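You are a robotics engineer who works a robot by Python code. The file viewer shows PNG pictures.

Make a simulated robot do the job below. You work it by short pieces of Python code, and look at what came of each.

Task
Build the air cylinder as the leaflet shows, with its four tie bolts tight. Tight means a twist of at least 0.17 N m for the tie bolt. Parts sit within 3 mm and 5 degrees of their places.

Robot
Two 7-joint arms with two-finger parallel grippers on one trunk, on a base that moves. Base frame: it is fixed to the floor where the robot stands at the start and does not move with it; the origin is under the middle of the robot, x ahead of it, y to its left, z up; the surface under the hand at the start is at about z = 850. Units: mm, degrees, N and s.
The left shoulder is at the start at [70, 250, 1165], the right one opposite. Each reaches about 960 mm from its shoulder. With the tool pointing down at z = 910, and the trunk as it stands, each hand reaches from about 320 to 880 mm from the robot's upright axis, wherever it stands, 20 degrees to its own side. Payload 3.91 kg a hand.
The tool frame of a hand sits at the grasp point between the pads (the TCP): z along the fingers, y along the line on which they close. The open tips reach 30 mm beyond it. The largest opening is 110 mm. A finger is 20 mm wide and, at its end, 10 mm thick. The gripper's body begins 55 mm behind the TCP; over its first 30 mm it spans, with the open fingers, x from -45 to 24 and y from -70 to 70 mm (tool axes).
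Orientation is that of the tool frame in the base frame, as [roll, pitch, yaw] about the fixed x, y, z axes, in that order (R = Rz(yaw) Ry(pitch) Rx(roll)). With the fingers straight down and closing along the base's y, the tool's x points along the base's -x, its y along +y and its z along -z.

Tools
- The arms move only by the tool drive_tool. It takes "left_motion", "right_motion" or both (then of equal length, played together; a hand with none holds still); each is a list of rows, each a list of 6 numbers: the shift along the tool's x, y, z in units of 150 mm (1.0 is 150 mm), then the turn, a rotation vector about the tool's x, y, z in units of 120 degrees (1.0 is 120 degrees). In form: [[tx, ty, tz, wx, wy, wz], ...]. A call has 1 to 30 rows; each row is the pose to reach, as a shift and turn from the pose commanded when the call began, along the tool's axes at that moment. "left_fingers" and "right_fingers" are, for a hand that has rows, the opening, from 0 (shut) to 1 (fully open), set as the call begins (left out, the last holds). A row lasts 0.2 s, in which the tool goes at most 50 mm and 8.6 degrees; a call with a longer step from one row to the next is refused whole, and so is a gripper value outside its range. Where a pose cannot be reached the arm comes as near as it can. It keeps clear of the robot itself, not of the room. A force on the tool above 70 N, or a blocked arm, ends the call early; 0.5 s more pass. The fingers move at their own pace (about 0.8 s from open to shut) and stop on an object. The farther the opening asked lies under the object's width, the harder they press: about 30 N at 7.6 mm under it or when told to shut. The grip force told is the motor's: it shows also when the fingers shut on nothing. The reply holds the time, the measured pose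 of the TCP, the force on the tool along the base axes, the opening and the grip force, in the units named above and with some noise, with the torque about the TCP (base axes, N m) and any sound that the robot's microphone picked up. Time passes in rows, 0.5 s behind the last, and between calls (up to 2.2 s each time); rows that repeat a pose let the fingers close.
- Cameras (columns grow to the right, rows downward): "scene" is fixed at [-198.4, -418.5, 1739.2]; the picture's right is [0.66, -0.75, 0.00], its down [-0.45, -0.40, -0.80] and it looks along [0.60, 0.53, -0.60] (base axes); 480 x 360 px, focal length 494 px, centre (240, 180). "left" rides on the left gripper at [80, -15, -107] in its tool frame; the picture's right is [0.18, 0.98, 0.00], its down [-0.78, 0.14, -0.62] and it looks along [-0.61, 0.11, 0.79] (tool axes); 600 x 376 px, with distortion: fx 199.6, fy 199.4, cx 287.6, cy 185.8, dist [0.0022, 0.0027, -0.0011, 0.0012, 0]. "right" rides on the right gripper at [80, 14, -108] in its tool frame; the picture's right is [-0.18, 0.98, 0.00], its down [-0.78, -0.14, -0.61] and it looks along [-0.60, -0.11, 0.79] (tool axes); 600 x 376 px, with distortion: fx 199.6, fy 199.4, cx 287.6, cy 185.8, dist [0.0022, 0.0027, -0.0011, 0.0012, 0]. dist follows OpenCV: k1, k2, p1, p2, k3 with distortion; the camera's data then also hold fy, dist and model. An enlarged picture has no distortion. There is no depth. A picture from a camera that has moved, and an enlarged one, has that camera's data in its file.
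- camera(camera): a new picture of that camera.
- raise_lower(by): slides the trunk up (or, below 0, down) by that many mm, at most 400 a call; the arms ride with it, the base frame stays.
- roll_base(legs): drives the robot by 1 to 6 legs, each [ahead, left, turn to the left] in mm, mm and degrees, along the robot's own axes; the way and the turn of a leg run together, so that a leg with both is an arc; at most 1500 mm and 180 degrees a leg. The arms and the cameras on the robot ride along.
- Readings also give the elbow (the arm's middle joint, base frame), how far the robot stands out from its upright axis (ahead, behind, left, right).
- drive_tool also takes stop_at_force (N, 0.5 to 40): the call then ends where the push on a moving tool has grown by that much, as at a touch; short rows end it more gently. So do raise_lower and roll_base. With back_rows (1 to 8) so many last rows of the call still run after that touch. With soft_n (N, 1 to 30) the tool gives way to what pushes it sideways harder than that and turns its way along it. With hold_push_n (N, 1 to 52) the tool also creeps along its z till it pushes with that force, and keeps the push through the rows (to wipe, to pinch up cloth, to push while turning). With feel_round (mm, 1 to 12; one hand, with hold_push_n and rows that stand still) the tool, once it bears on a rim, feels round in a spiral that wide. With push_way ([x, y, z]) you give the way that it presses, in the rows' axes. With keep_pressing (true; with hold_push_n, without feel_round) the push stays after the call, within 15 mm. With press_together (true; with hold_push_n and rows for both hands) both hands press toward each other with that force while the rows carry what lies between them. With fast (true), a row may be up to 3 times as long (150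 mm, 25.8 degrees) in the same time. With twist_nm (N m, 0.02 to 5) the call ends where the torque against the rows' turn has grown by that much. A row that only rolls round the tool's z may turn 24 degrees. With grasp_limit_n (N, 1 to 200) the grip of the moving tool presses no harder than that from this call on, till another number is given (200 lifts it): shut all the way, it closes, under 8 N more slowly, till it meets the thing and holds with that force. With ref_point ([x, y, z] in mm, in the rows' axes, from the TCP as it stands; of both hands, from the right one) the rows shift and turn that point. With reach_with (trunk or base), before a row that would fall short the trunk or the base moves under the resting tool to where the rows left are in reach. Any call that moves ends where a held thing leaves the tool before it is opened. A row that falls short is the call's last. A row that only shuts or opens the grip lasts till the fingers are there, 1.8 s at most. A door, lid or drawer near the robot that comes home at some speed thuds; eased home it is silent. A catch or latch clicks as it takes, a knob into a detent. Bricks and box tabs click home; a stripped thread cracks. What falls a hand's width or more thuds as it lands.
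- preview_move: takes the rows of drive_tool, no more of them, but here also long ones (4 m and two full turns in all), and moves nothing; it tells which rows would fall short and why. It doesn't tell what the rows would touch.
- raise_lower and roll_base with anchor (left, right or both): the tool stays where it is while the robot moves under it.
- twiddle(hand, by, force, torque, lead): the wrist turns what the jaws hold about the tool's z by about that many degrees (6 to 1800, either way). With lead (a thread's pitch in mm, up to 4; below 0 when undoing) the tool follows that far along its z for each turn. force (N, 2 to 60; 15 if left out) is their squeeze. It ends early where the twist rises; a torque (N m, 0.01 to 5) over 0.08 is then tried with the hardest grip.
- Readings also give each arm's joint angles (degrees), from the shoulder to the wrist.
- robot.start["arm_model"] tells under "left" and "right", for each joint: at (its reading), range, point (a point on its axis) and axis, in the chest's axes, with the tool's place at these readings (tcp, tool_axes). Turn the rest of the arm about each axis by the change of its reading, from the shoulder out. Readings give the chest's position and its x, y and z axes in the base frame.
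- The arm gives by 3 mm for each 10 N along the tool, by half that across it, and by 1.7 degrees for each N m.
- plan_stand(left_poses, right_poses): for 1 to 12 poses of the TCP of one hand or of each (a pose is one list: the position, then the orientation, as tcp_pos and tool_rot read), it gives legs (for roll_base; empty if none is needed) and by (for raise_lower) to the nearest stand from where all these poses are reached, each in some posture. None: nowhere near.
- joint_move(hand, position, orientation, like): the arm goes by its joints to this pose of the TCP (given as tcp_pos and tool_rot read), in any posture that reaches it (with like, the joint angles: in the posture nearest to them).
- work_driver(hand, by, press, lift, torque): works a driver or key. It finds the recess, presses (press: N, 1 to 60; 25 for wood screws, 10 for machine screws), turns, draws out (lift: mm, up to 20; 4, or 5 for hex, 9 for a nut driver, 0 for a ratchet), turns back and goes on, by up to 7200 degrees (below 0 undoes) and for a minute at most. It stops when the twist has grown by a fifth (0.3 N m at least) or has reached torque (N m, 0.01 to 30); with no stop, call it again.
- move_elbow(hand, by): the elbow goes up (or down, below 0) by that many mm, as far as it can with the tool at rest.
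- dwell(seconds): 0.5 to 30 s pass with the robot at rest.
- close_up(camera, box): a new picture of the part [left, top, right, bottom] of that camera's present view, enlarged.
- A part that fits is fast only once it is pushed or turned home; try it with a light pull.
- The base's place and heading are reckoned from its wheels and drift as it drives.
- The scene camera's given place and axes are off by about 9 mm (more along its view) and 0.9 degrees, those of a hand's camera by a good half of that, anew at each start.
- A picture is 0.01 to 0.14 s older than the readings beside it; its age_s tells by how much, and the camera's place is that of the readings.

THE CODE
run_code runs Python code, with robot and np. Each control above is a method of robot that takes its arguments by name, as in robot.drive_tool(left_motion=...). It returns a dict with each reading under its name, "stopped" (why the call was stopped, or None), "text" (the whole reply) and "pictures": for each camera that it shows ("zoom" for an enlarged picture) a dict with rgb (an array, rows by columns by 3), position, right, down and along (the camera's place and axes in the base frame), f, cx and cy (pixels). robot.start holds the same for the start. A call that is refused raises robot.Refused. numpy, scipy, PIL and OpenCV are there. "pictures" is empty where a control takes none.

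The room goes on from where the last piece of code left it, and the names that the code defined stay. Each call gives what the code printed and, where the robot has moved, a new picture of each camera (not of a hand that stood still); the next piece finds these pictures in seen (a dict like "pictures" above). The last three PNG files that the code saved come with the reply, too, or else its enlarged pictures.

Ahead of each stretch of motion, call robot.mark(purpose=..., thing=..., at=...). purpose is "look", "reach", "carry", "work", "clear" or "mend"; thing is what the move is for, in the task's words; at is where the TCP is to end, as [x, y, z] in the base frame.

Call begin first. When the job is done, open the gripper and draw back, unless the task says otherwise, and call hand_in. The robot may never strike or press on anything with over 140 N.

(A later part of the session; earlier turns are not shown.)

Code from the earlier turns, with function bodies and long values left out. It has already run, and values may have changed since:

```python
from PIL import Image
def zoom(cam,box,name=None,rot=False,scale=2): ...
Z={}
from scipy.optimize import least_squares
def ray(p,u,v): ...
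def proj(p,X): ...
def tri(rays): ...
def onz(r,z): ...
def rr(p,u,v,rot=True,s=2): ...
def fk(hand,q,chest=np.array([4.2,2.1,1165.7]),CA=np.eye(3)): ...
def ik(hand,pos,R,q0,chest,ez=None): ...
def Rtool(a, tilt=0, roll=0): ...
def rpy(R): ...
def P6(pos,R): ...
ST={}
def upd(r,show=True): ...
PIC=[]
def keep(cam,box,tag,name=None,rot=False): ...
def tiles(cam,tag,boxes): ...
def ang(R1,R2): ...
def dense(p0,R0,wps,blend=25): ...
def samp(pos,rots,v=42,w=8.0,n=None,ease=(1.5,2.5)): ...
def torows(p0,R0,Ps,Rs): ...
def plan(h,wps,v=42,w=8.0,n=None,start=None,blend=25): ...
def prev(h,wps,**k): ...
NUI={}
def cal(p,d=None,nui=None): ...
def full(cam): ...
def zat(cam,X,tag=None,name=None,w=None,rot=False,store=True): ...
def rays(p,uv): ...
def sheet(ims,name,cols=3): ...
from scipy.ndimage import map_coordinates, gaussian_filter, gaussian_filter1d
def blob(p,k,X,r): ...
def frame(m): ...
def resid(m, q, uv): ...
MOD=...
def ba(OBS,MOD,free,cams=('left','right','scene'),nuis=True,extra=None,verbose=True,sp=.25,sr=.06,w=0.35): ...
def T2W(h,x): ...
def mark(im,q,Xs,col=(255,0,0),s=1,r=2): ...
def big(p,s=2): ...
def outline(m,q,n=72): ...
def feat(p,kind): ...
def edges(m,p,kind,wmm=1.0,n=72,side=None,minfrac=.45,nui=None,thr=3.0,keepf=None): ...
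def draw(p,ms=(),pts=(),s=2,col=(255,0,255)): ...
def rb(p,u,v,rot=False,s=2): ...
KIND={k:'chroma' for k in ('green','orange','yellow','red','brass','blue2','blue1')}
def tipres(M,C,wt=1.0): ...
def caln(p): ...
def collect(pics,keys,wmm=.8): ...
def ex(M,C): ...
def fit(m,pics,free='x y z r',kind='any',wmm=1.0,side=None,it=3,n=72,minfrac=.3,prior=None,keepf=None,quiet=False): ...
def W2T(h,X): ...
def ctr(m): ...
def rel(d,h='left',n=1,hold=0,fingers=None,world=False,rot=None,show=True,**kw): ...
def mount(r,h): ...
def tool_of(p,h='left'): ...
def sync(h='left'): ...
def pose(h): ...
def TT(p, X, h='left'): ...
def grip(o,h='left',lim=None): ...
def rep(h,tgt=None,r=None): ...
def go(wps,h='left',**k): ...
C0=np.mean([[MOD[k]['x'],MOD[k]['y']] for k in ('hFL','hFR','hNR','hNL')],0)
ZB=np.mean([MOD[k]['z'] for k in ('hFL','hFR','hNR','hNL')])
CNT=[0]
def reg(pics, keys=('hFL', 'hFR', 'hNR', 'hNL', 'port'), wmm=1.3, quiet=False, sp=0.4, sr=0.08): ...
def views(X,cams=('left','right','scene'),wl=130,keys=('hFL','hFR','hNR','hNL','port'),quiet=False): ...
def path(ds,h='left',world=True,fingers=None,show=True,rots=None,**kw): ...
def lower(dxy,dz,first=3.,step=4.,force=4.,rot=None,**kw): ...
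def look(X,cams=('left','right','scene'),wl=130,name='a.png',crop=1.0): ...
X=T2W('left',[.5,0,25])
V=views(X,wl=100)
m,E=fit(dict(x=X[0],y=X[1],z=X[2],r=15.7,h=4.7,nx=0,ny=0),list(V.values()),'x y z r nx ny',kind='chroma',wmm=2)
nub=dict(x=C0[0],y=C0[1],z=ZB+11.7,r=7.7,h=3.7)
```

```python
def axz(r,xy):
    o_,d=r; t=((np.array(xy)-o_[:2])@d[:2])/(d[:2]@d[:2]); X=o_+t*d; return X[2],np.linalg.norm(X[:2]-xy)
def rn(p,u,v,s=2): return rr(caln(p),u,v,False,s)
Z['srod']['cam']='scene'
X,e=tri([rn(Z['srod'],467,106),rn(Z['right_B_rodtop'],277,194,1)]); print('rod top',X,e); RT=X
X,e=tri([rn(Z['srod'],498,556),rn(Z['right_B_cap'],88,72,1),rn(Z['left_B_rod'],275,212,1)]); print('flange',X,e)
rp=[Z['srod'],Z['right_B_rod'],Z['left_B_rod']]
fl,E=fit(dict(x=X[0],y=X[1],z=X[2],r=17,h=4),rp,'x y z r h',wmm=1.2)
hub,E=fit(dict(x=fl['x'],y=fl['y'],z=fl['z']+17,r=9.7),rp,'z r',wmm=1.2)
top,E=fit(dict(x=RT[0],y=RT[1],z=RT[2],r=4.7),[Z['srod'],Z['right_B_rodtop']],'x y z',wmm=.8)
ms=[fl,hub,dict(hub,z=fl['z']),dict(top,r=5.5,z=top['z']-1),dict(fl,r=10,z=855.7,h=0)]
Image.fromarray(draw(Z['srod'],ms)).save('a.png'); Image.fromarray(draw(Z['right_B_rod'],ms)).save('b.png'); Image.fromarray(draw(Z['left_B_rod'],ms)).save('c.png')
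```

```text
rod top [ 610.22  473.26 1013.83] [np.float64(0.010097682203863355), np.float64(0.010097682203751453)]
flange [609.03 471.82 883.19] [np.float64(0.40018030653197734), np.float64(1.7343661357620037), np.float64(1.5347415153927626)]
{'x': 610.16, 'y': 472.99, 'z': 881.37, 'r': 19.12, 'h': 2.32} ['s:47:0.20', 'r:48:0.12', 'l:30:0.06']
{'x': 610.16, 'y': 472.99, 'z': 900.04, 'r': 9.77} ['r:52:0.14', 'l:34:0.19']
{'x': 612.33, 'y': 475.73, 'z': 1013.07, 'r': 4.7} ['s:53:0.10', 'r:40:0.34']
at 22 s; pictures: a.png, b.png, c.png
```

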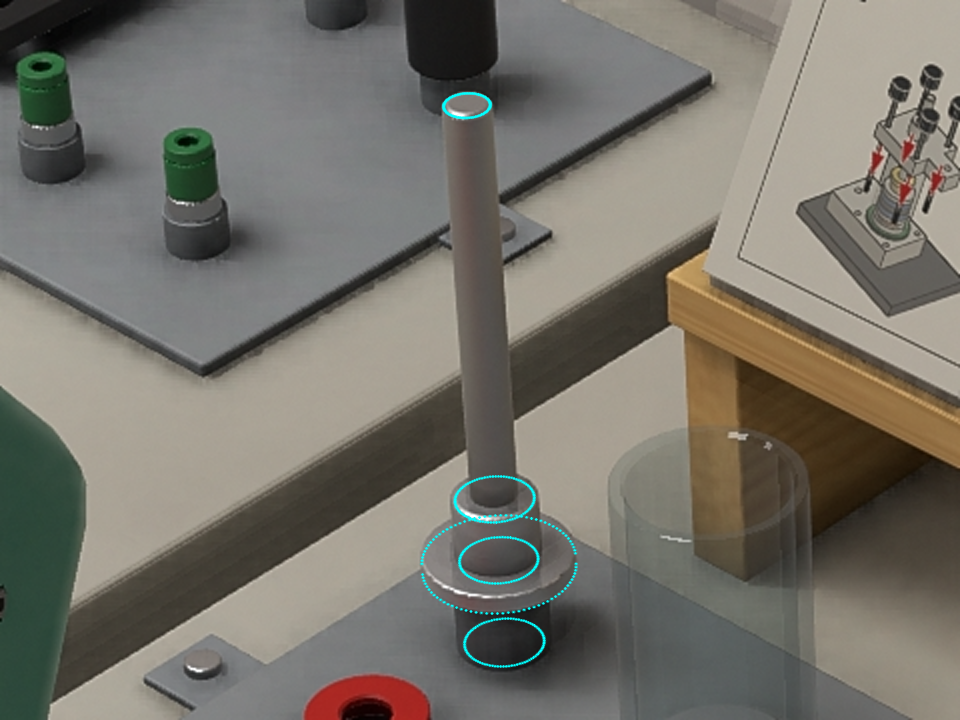

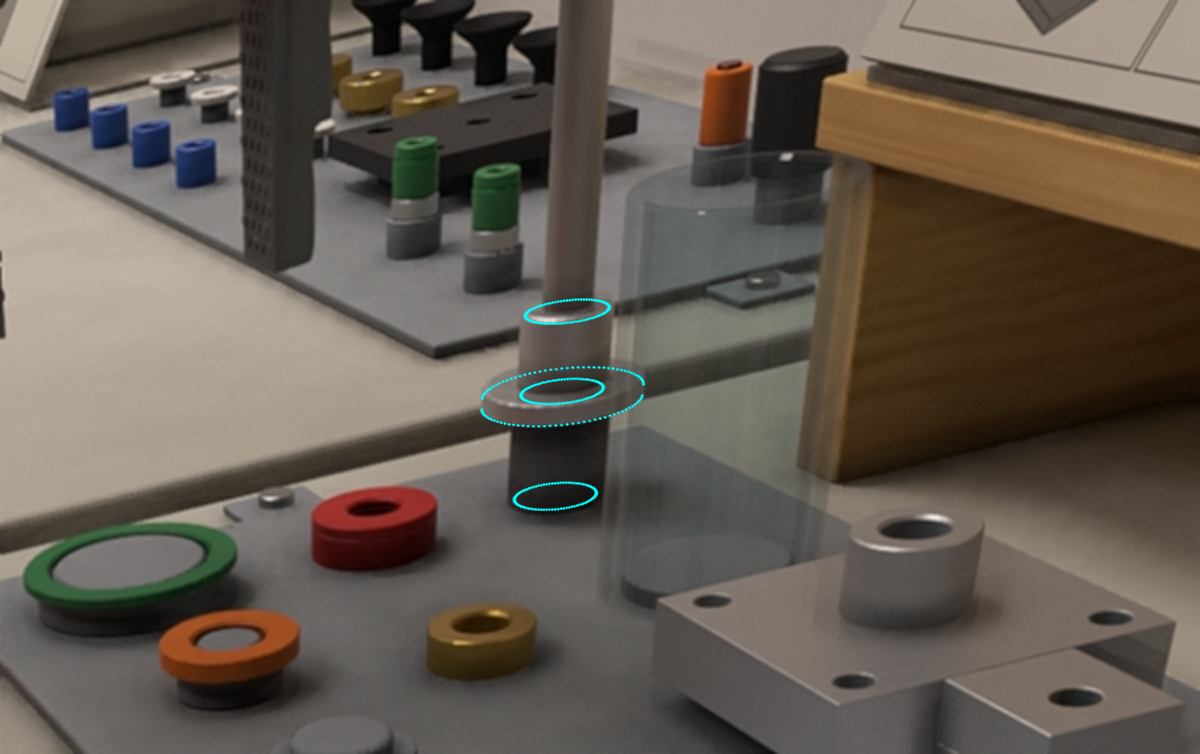

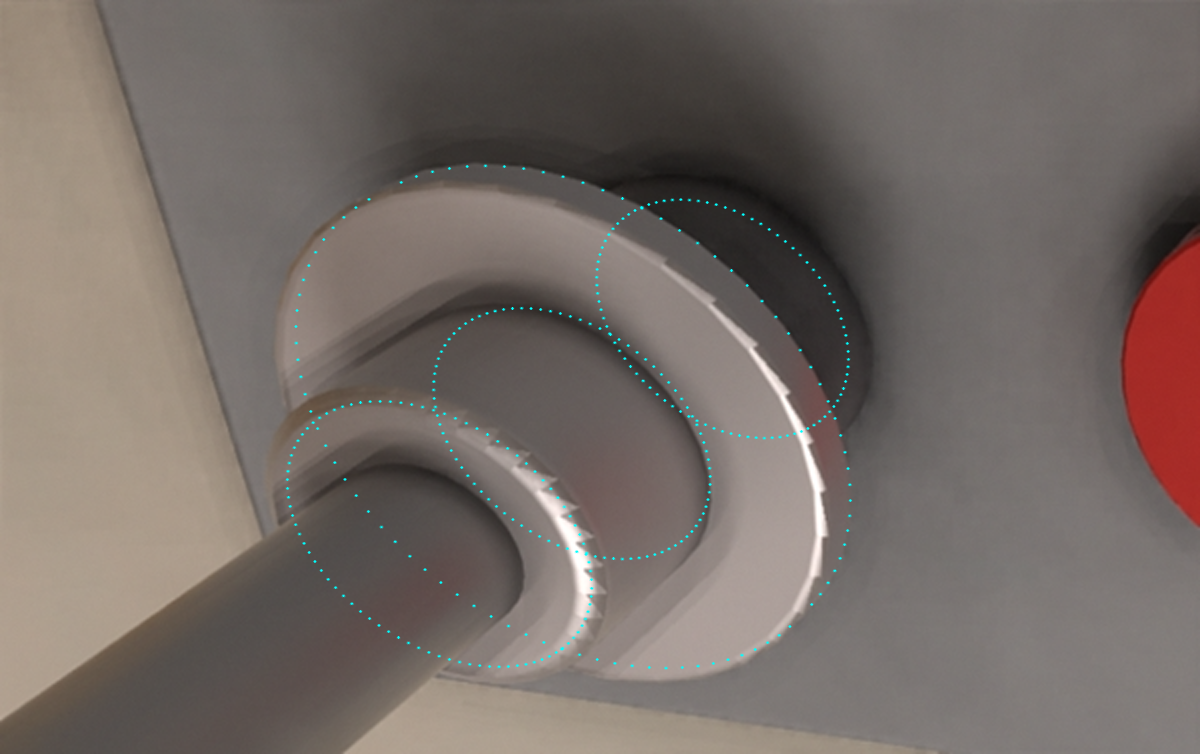

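```python
sync('left'); p,_=pose('left'); R=Rtool(270)
robot.mark(purpose='clear',thing='orange ring',at=list(p+[0,0,30]))
grip(40)
tgt=(np.array([610.2,473.1,980.]),R)
robot.mark(purpose='reach',thing='piston rod',at=list(tgt[0]))
r=go([(p+[0,0,45],R,22),((605,415,1015),R,30),((610.2,460,990),R,10),tgt],v=38,hold=1)
```

```text
grip 23.0 40.2 0.0 [-0.3, 0.4, 0.9] None
t=26.1 left pos [609.4 475.2 979.9] rot [-179.9, -0.1, -90.0] F [-0.6, -0.3, -0.5] T [-0.03, 0.03, -0.02] open 40.2 grip 0.0
   q [93.9, 53.5, -95.4, 69.8, 93.0, -88.3, 106.2] elbow [244.3, 558.5, 1180.6] chest [-76.8, 0.1, 1164.9]
   err [-0.8  2.1 -0.1] [-0.1 -0.1  0. ]
at 26 s; pictures: scene, left
```

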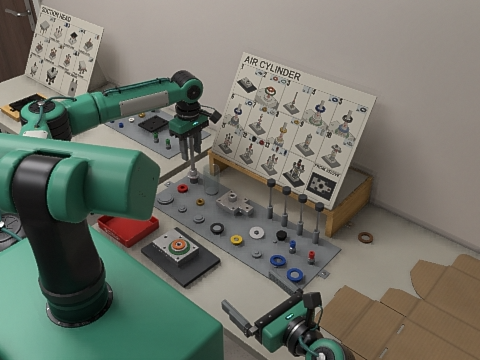

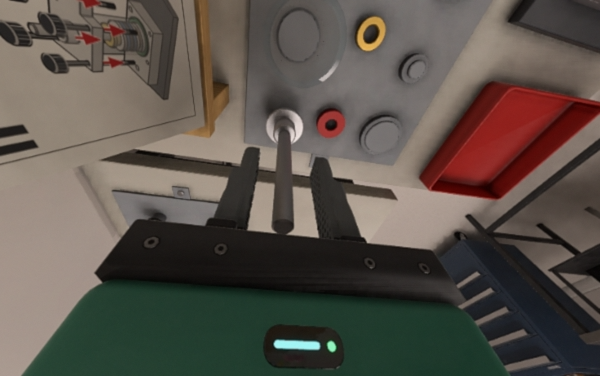

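```python
sync('left'); print(pose('left')[0],rpy(pose('left')[1]))
Vg=views(np.r_[C0,ZB+10],cams=('right','scene'))
g,E=fit(dict(x=C0[0],y=C0[1],z=ZB+13,r=15.7,h=4.7,nx=0,ny=0),list(Vg.values()),'x y z nx ny',kind='chroma',wmm=1.5)
zl=zat('left',(610.2,473.1,915),'H',w=130); zl2=zat('left',(610.2,473.1,985),'H',w=160); zt=zat('left',(611,395,940),'H',w=220)
rodm=[dict(x=610.2,y=473.1,z=883,r=19.1,h=4),dict(x=610.2,y=473.1,z=901,r=10.7,h=18),dict(x=610.2,y=473.1,z=1014,r=5.7,h=113)]
zr=zat('right',(610,473,975),store=False)
sheet([draw(zl,rodm,s=1),draw(zl2,rodm,s=1),zt['rgb'],draw(Vg['right'],[g],s=1),draw(zr,rodm,s=1)],'a.png')
```

```text
[608.16 473.67 979.37] [179.93  -0.18 -90.  ]
reg ('right', 'g9') ['hFL', 'hFR', 'hNR', 'hNL', 'port'] [ 0.06  0.28 -0.11  0.03  0.04  0.03]
reg ('scene', 'g10') ['hFL', 'hFR', 'hNR', 'hNL', 'port'] [-0.07  0.03  0.05  0.    0.    0.  ]
{'x': 366.89, 'y': 276.63, 'z': 899.03, 'r': 15.7, 'h': 4.7, 'nx': 0.005, 'ny': 0.013} ['r:72:0.08', 's:72:0.10']
at 26 s; pictures: a.png
```

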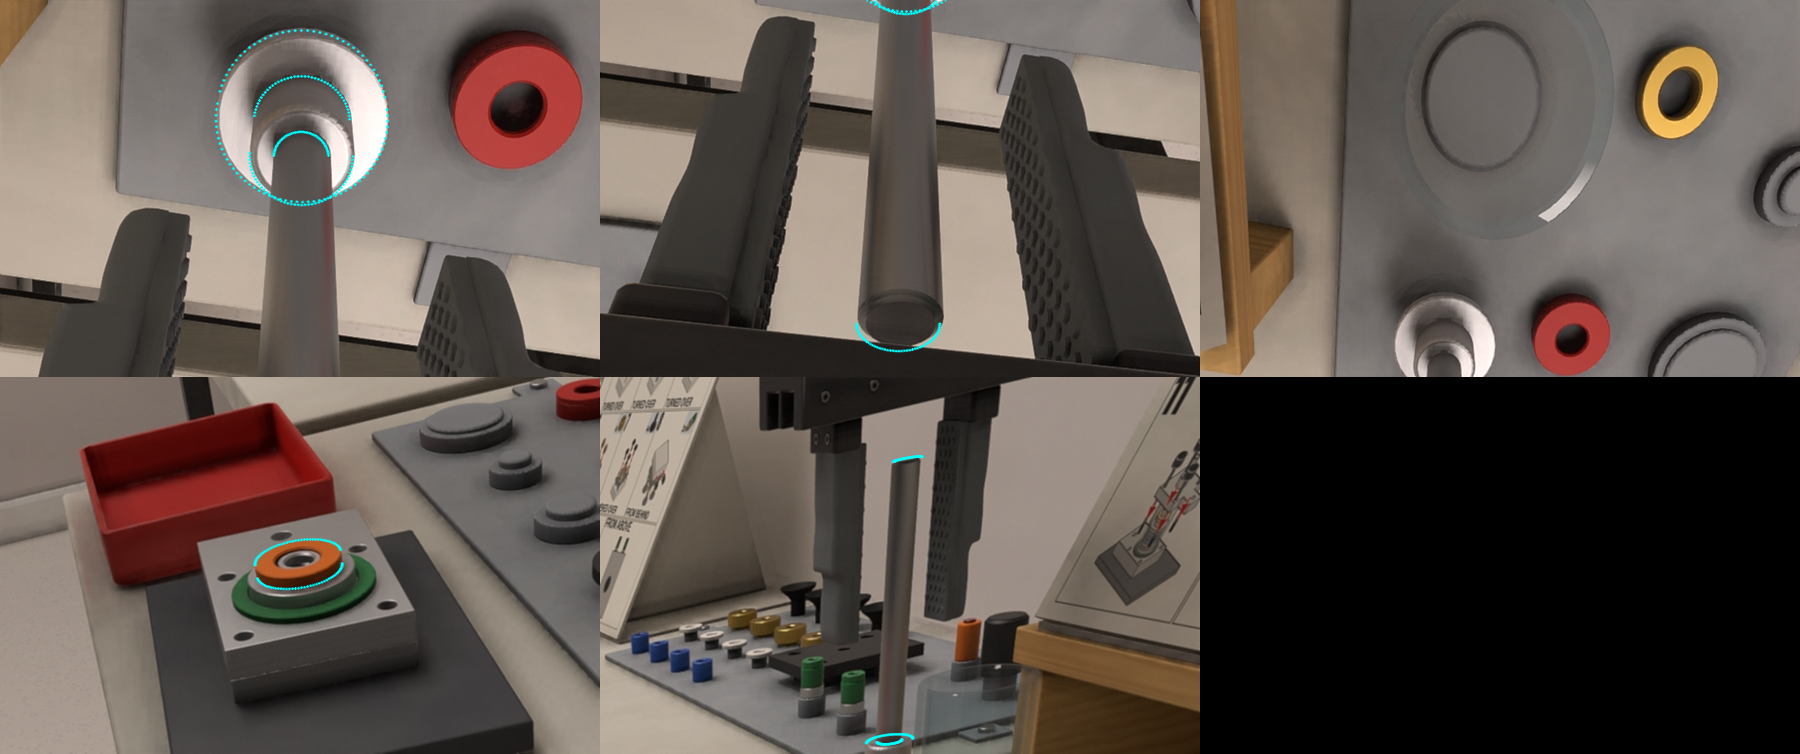

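```python
robot.mark(purpose='reach',thing='piston rod',at=[610,473.3,979.4])
r=path([[1.8,-.3,0]]*5,fingers=0,grasp_limit_n=30)
print(ST['left_opening'],ST['left_grasp_force'])
if 8<ST['left_opening']<13 and ST['left_grasp_force']>15:
    p,R=pose('left')
    tgt=(np.array([C0[0],C0[1],p[2]+50]),R)
    robot.mark(purpose='carry',thing='piston rod',at=list(tgt[0]))
    r=go([(p+[0,0,28],R)],v=14)
    r=go([(p+[0,0,62],R,25),(tgt[0]+[0,0,14],R,25),tgt],v=36)
```

```text
t=27.2 left pos [610.4 473.1 980.8] rot [-179.9, -0.1, -90.0] F [0.6, 0.6, 0.4] T [0.02, -0.01, 0.04] open 11.5 grip 30.0
   q [93.9, 53.1, -95.3, 69.4, 93.0, -88.4, 106.2] elbow [244.0, 556.5, 1182.4] chest [-76.7, 0.1, 1165.0]
   err [ 0.44 -0.27  1.43] [ 0.08 -0.17 -0.  ]
   >> None ['left_mean force: [-0.26, 0.13, 0.22]']
11.5 30.0
t=29.4 left pos [ 611.1  473.9 1010.8] rot [-179.9, -0.1, -90.0] F [-0.5, 0.1, -1.4] T [0.06, 0.01, -0.01] open 11.5 grip 30.0
   q [96.9, 52.9, -95.8, 69.1, 94.1, -90.8, 106.1] elbow [242.7, 558.0, 1193.3] chest [-76.6, 0.2, 1165.2]
   err [1.14 0.53 3.43] [ 0.08 -0.17 -0.  ]
t=32.1 left pos [ 365.7  275.6 1029.5] rot [180.0, -0.1, -90.0] F [0.2, 0.2, -1.4] T [0.0, 0.05, 0.0] open 11.5 grip 30.3
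   q [102.6, 63.6, -94.5, 127.2, 98.5, -91.8, 153.7] elbow [180.9, 598.2, 1204.6] chest [-76.8, 1.1, 1164.3]
   err [-1.44 -0.73  0.13] [ 0.08 -0.07 -0.  ]
at 32 s; pictures: scene, left
```

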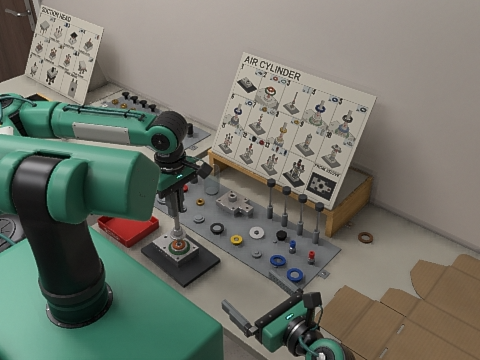

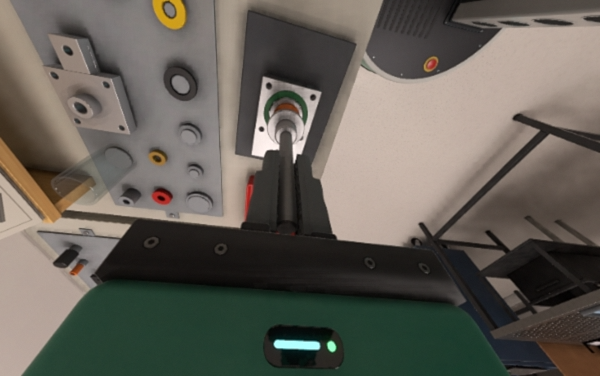

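```python
sync('left'); print(pose('left')[0],rpy(pose('left')[1]))
X=np.r_[C0,920]
V=views(X,wl=100)
for n_,c in zip('abc',V): Image.fromarray(draw(V[c],[dict(x=C0[0],y=C0[1],z=933,r=19.1,h=4),dict(x=C0[0],y=C0[1],z=910,r=4)],s=3)[150:950,300:1400]).save(n_+'.png')
```

```text
[ 366.28  275.41 1029.03] [179.95  -0.2  -89.98]
reg ('left', 'g11') ['hFL', 'hNR', 'hFL', 'hFR', 'hNR', 'hFR', 'hNR', 'hFL', 'hFL'] [-0.37  0.31 -0.46 -0.04 -0.08 -0.01]
reg: no holes ('right', 'g12')
reg ('scene', 'g13') ['hFR', 'hNR', 'hNL', 'port', 'hFR', 'hNR', 'hNL', 'port'] [-0.04 -0.06  0.52 -0.01  0.    0.01]
at 32 s; pictures: a.png, b.png, c.png
```

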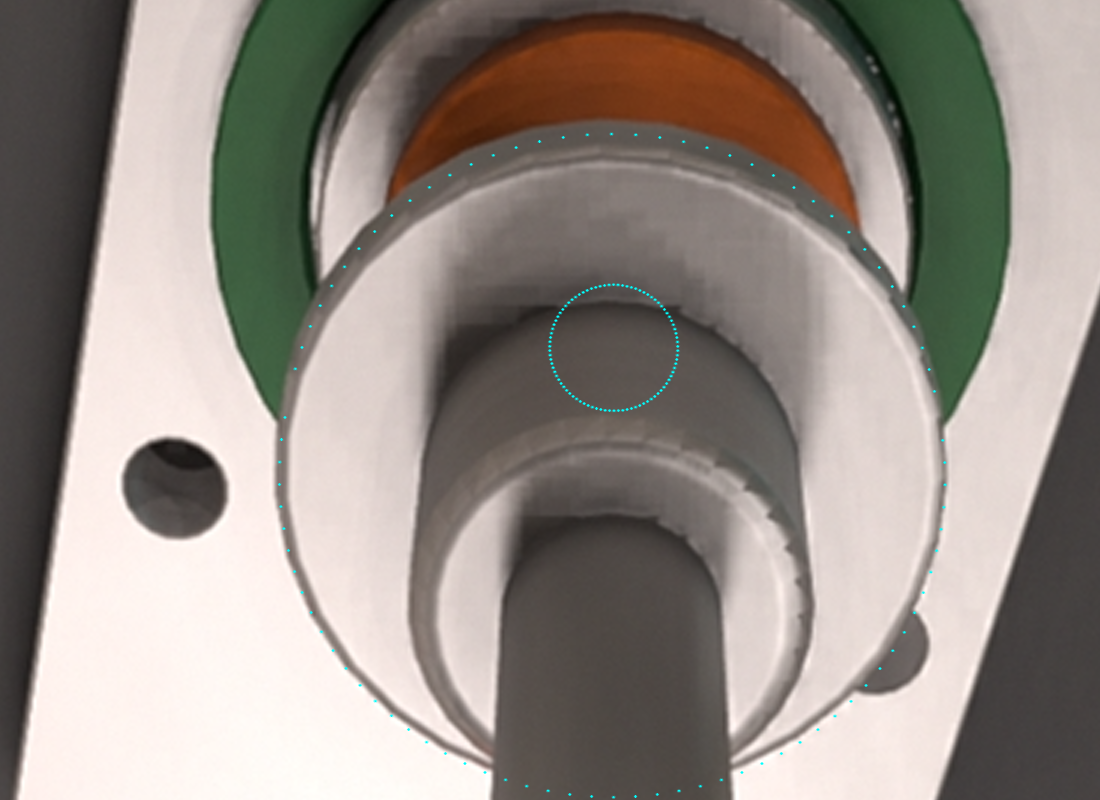

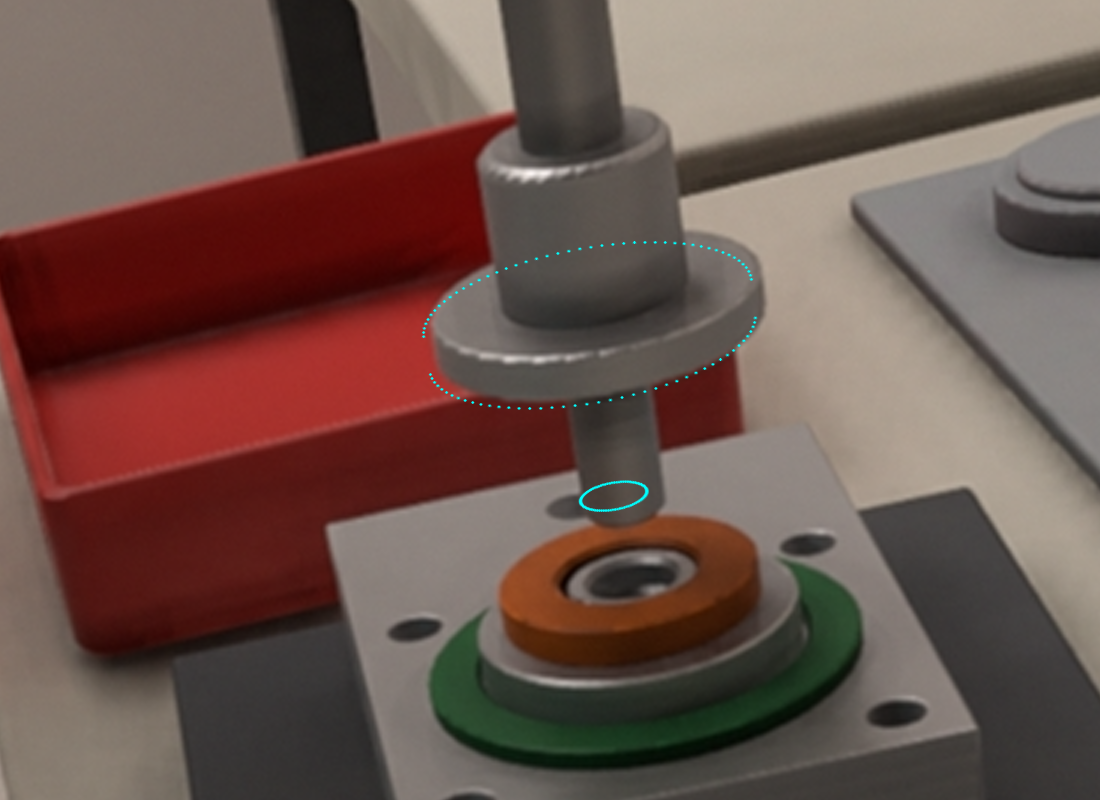

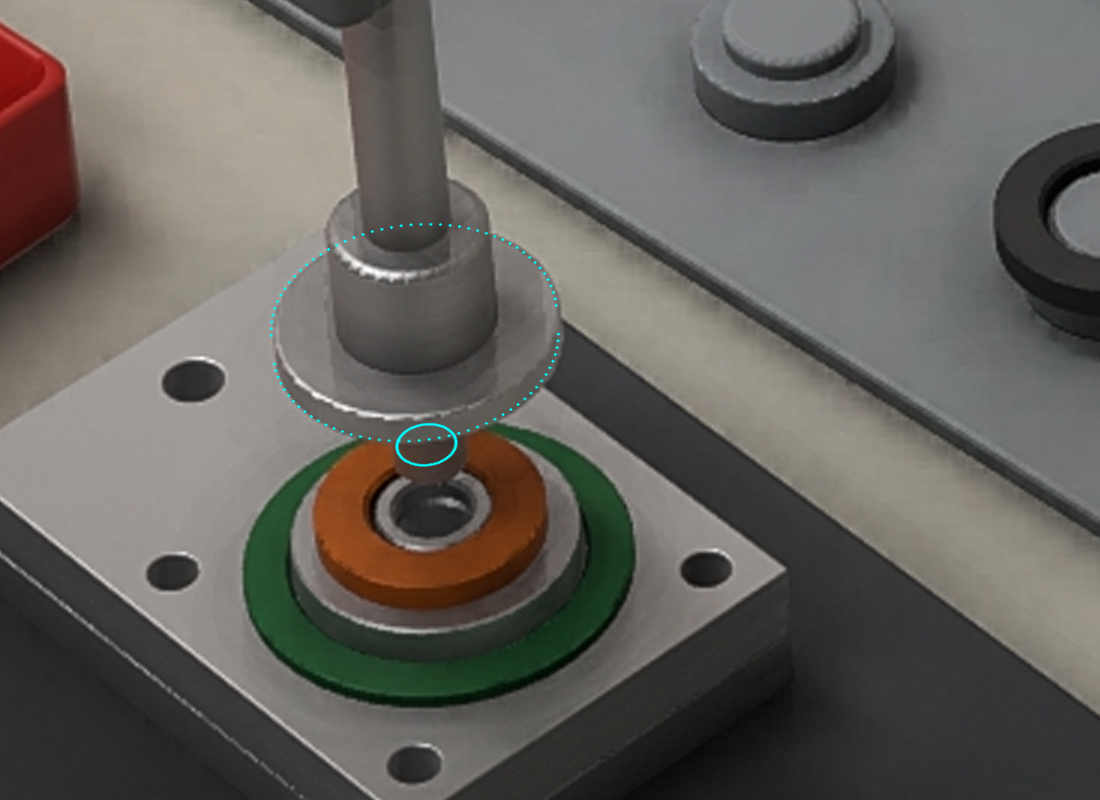

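```python
def reg(pics,keys=('hFL','hFR','hNR','hNL','port'),wmm=.9,quiet=False,sp=.4,sr=.1):
    CNT[0]+=1; tag='g%d'%CNT[0]
    for p in pics: p['tag']=tag
    key=(pics[0]['cam'],tag); NUI[key]=np.zeros(6)
    if key[0]=='scene': sp,sr=.5,.05
    # coarse: slide the hole outlines over the picture to the best dark-inside match
    p=pics[-1] if key[0]!='left' else None
    if p is not None:
        q=cal(p); F=gaussian_filter(feat(p,'dark'),.8); H,W=F.shape; U=[];N=[]
        for k in keys:
            uv,n,_,_=outline(MOD[k],q,24)
            if uv.min()>12 and uv[:,0].max()<W-12 and uv[:,1].max()<H-12: U.append(uv);N.append(n)
        if U:
            U=np.concatenate(U);N=np.concatenate(N); best=None
            for du in np.arange(-8,8.1,1):
                for dv in np.arange(-8,8.1,1):
                    a=U+[du,dv]-1.2*N; b=U+[du,dv]+1.2*N
                    sc=np.clip(map_coordinates(F,a.T[::-1],order=1)-map_coordinates(F,b.T[::-1],order=1),-30,50).mean()
                    if best is None or sc>best[0]: best=(sc,du,dv)
            NUI[key][3]=np.degrees(best[2]/q['f']); NUI[key][4]=-np.degrees(best[1]/q['f'])
    for it in range(3):
        O=[]
        for p in pics:
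            for k in keys:
                E=edges(MOD[k],p,KIND[k],(1.4 if key[0]=='left' else wmm) if it==0 else .6,30 if MOD[k]['r']<6 else 60,minfrac=.75)
                if E is None: continue
                q=caln(p); m=MOD[k]
                s=least_squares(lambda x:resid(dict(m,x=x[0],y=x[1],r=x[2]),q,E),[m['x'],m['y'],m['r']])
                if np.std(s.fun)<.15 and abs(s.x[2]-m['r'])<.45 and k not in [o_[0] for o_ in O]: O.append((k,p,E))
        if not O: print('reg: no holes',key); NUI[key]=np.zeros(6); return None
        def f(x):
            R=[]
            for k,p,E in O:
                r_=resid(MOD[k],cal(p,None,x),E); R.append((r_-r_.mean())/.1/np.sqrt(len(E)/4))
            return np.concatenate(R+[x/np.repeat((sp,sr),3)])
        NUI[key]=least_squares(f,NUI[key]).x
    if not quiet: print('reg',key,[k for k,_,_ in O],NUI[key])
    return tag
V=views(X,wl=100)
fl,E=fit(dict(x=C0[0]+.3,y=C0[1]-.6,z=933,r=19.1,h=4.5),list(V.values()),'x y z r h',wmm=.9)
print('off',ctr(fl)[:2]-C0,'in tool',TT(V['left'],ctr(fl)))
pin=dict(x=fl['x'],y=fl['y'],z=fl['z']-4.5,r=4.9,h=20)
ms=[fl,pin,dict(fl,z=fl['z']+18.5,r=10.9,h=18.5),dict(x=C0[0],y=C0[1],z=897.7,r=5.7)]
for n_,c in zip('abc',V): Image.fromarray(draw(V[c],ms,s=3)[150:950,300:1400]).save(n_+'.png')
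```

```text
reg ('left', 'g14') ['hFL', 'hNR', 'hFR'] [-0.3   0.24 -0.3  -0.04 -0.09 -0.02]
reg ('right', 'g15') ['hFL', 'hFR', 'hNR', 'hNL'] [-0.12  0.66  0.04 -0.08 -0.05 -0.  ]
reg ('scene', 'g16') ['hFR', 'hNR', 'hNL', 'port'] [-0.04 -0.03  0.16 -0.    0.    0.  ]
{'x': 367.32, 'y': 275.76, 'z': 933.3, 'r': 19.17, 'h': 4.68} ['l:58:0.05', 'r:57:0.09', 's:60:0.10']
off [ 0.18 -0.57] in tool [-0.43 -0.53 96.18]
at 32 s; pictures: a.png, b.png, c.png
```

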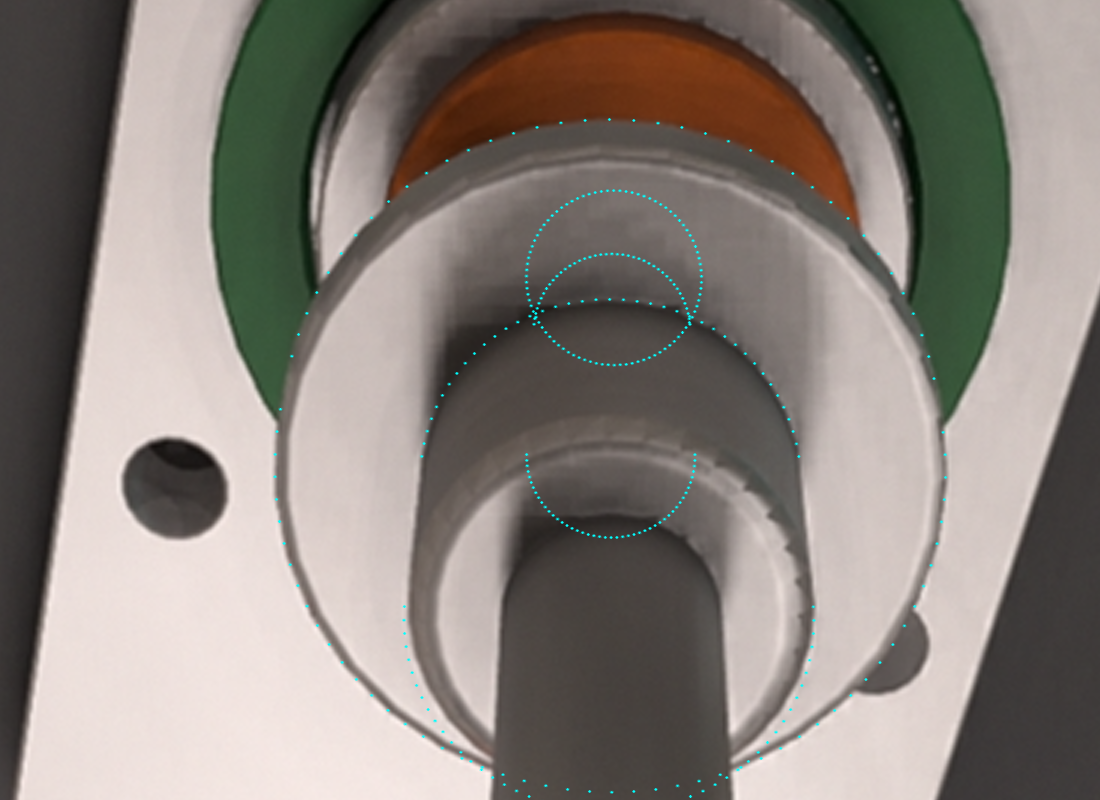

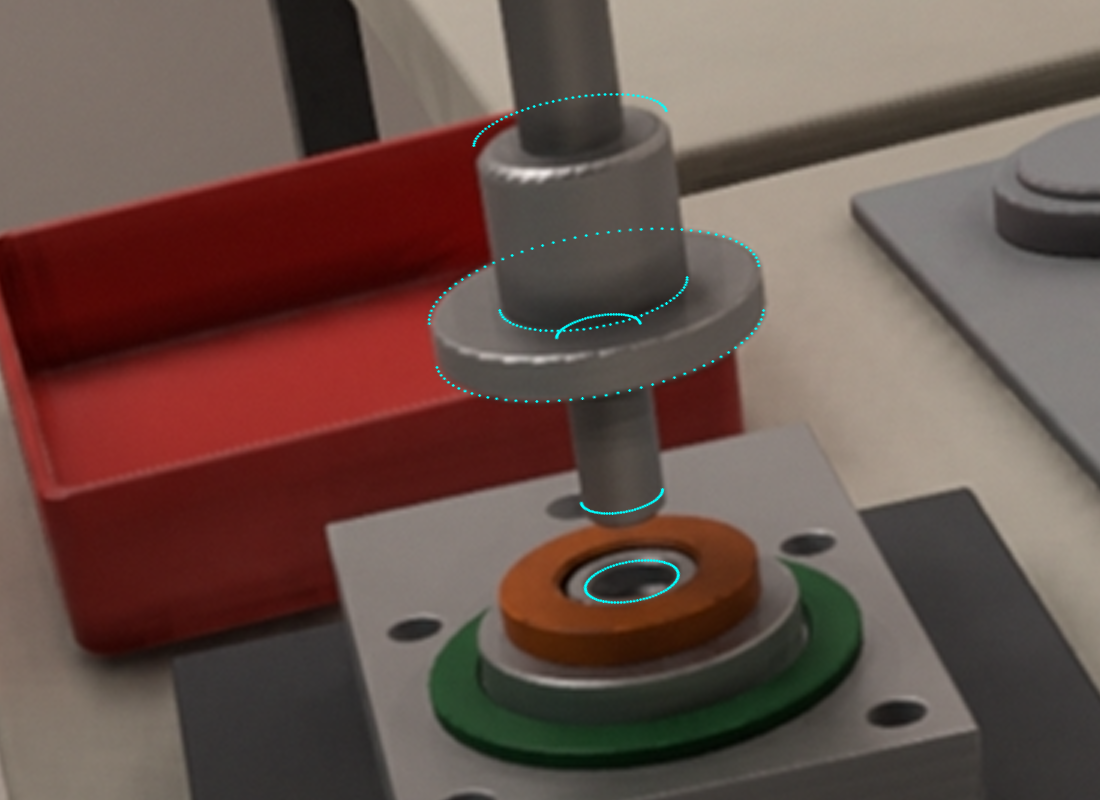

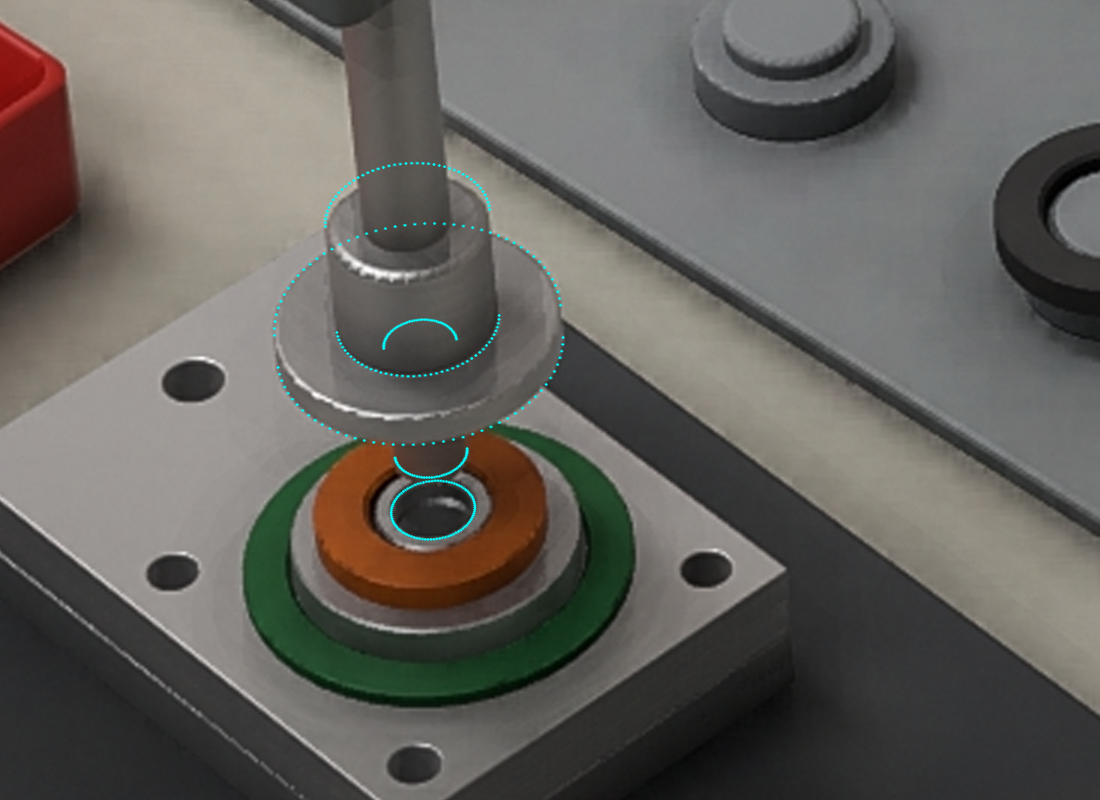

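```python
robot.mark(purpose='carry',thing='piston rod',at=[C0[0],C0[1],999.5])
r=lower(C0-ctr(fl)[:2],30.5,first=2,step=3.5,force=4)
look(np.r_[C0,ZB+18],crop=.5,wl=100)
```

```text
t=34.7 left pos [ 366.7  276.3 1000.3] rot [-179.9, -0.2, -90.0] F [0.4, -0.7, -0.5] T [-0.05, 0.01, 0.0] open 11.5 grip 29.9
   q [99.4, 64.0, -95.9, 127.8, 94.7, -89.1, 153.7] elbow [182.3, 597.9, 1195.2] chest [-77.0, 0.9, 1164.3]
   err [0.6  0.32 1.77] [ 0.   -0.15 -0.02]
   >> stopped in row 10 (left hand): the force on the tool changed by as much as was asked; the commanded pose now lies on the row's line, as far along as the tool got ["stopped in row 10 (left hand): the force on the tool changed by as much as was asked; the commanded pose now lies on the row's line, as far along as the tool got"]
at 35 s; pictures: scene, left, a.png
```

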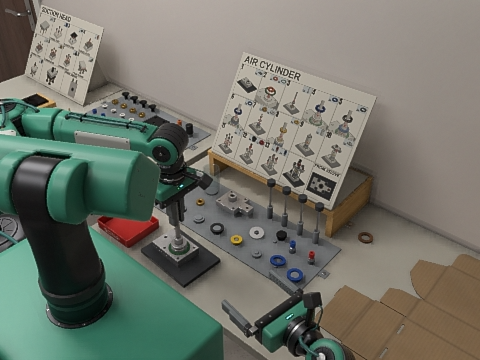

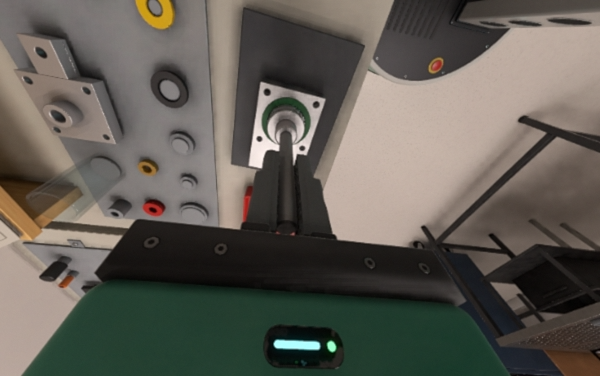

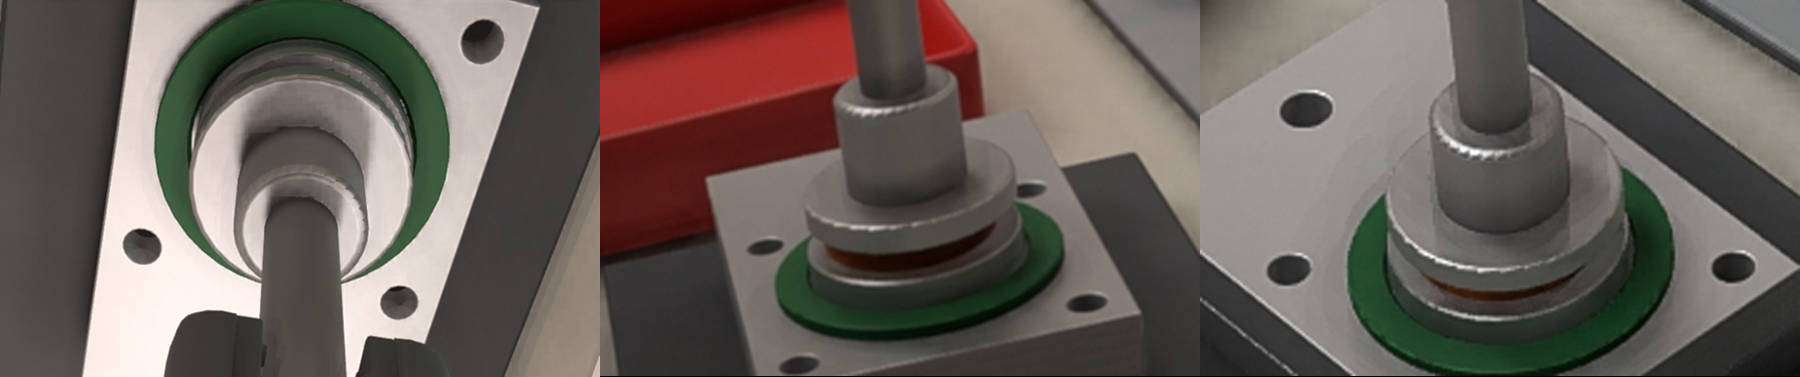

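```python
sync('left')
SB=lambda k:Z['scene_B_'+k]
def picsA(cam,X,tag='A',margin=60):
    out=[]
    for p in PIC:
        if p['cam']==cam and p['tag']==tag:
            u,v=proj(caln(p),X); H,W=p['rgb'].shape[:2]; d=min(u,W-u,v,H-v)
            out.append((d,p))
    return max(out,key=lambda t:t[0])[1]
b2,_=fit(MOD['blue2'],[SB('blue2'),picsA('right',ctr(MOD['blue2']))],'x y z r h',kind='chroma',wmm=1)
X=np.array([512,80,867.]); ps=[SB('blue1'),picsA('right',X),picsA('left',X)]
b1,E=fit(dict(x=X[0],y=X[1],z=X[2],r=b2['r'],h=b2['h'],nx=.15,ny=.1),ps,'x y z nx ny',kind='chroma',wmm=5,it=2)
b1,E=fit(b1,ps,'x y z nx ny r h',kind='chroma',wmm=1.2)
X=np.array([554,182,864.]); pw=[SB('washer'),picsA('right',X),picsA('left',X),Z['right_B_washer']]
sheet([draw(p,[b1],s=1) for p in ps]+[draw(p,[dict(x=X[0],y=X[1],z=X[2],r=19,h=4,nx=-.1,ny=-.15)],s=1) for p in pw],'a.png',cols=4)
q=np.array(ST['left_joint angles']); tcp,Rt,pts=fk('left',q,np.array(ST['chest position'])); print(tcp,pts[3],pts[5],ST['left_elbow'])
z=zoom('scene',[20,95,220,245]); z['cam']='scene'; im=big(z)
E_,W_=np.array(ST['left_elbow']),T2W('left',[0,0,-190])
mark(im,cal(z),np.linspace(E_,W_,12),s=2); mark(im,cal(z),np.linspace(E_,W_,12)+45*cal(z)['down'],col=(0,255,255),s=2); Image.fromarray(im).save('b.png')
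z=zoom('right',[100,0,420,200]); z['cam']='right'; im=big(z); mark(im,cal(z),np.linspace(E_,W_,12)+[0,0,-45],s=2); Image.fromarray(im).save('c.png')
```

```text
{'x': 497.75, 'y': 17.11, 'z': 869.32, 'r': 19.43, 'h': 5.29} ['s:69:0.02', 'r:70:0.08']
{'x': 512.84, 'y': 79.04, 'z': 864.4, 'r': 19.43, 'h': 5.29, 'nx': 0.155, 'ny': 0.058} ['s:71:0.07', 'r:72:0.06', 'l:71:0.04']
{'x': 512.84, 'y': 79.03, 'z': 864.48, 'r': 19.38, 'h': 5.44, 'nx': 0.156, 'ny': 0.056} ['s:68:0.09', 'r:68:0.08', 'l:72:0.05']
[ 363.99  276.37 1004.61] [ 179.88  599.52 1196.11] [ 362.51  277.07 1194.6 ] [182.3, 597.9, 1195.2]
at 35 s; pictures: b.png, c.png
```

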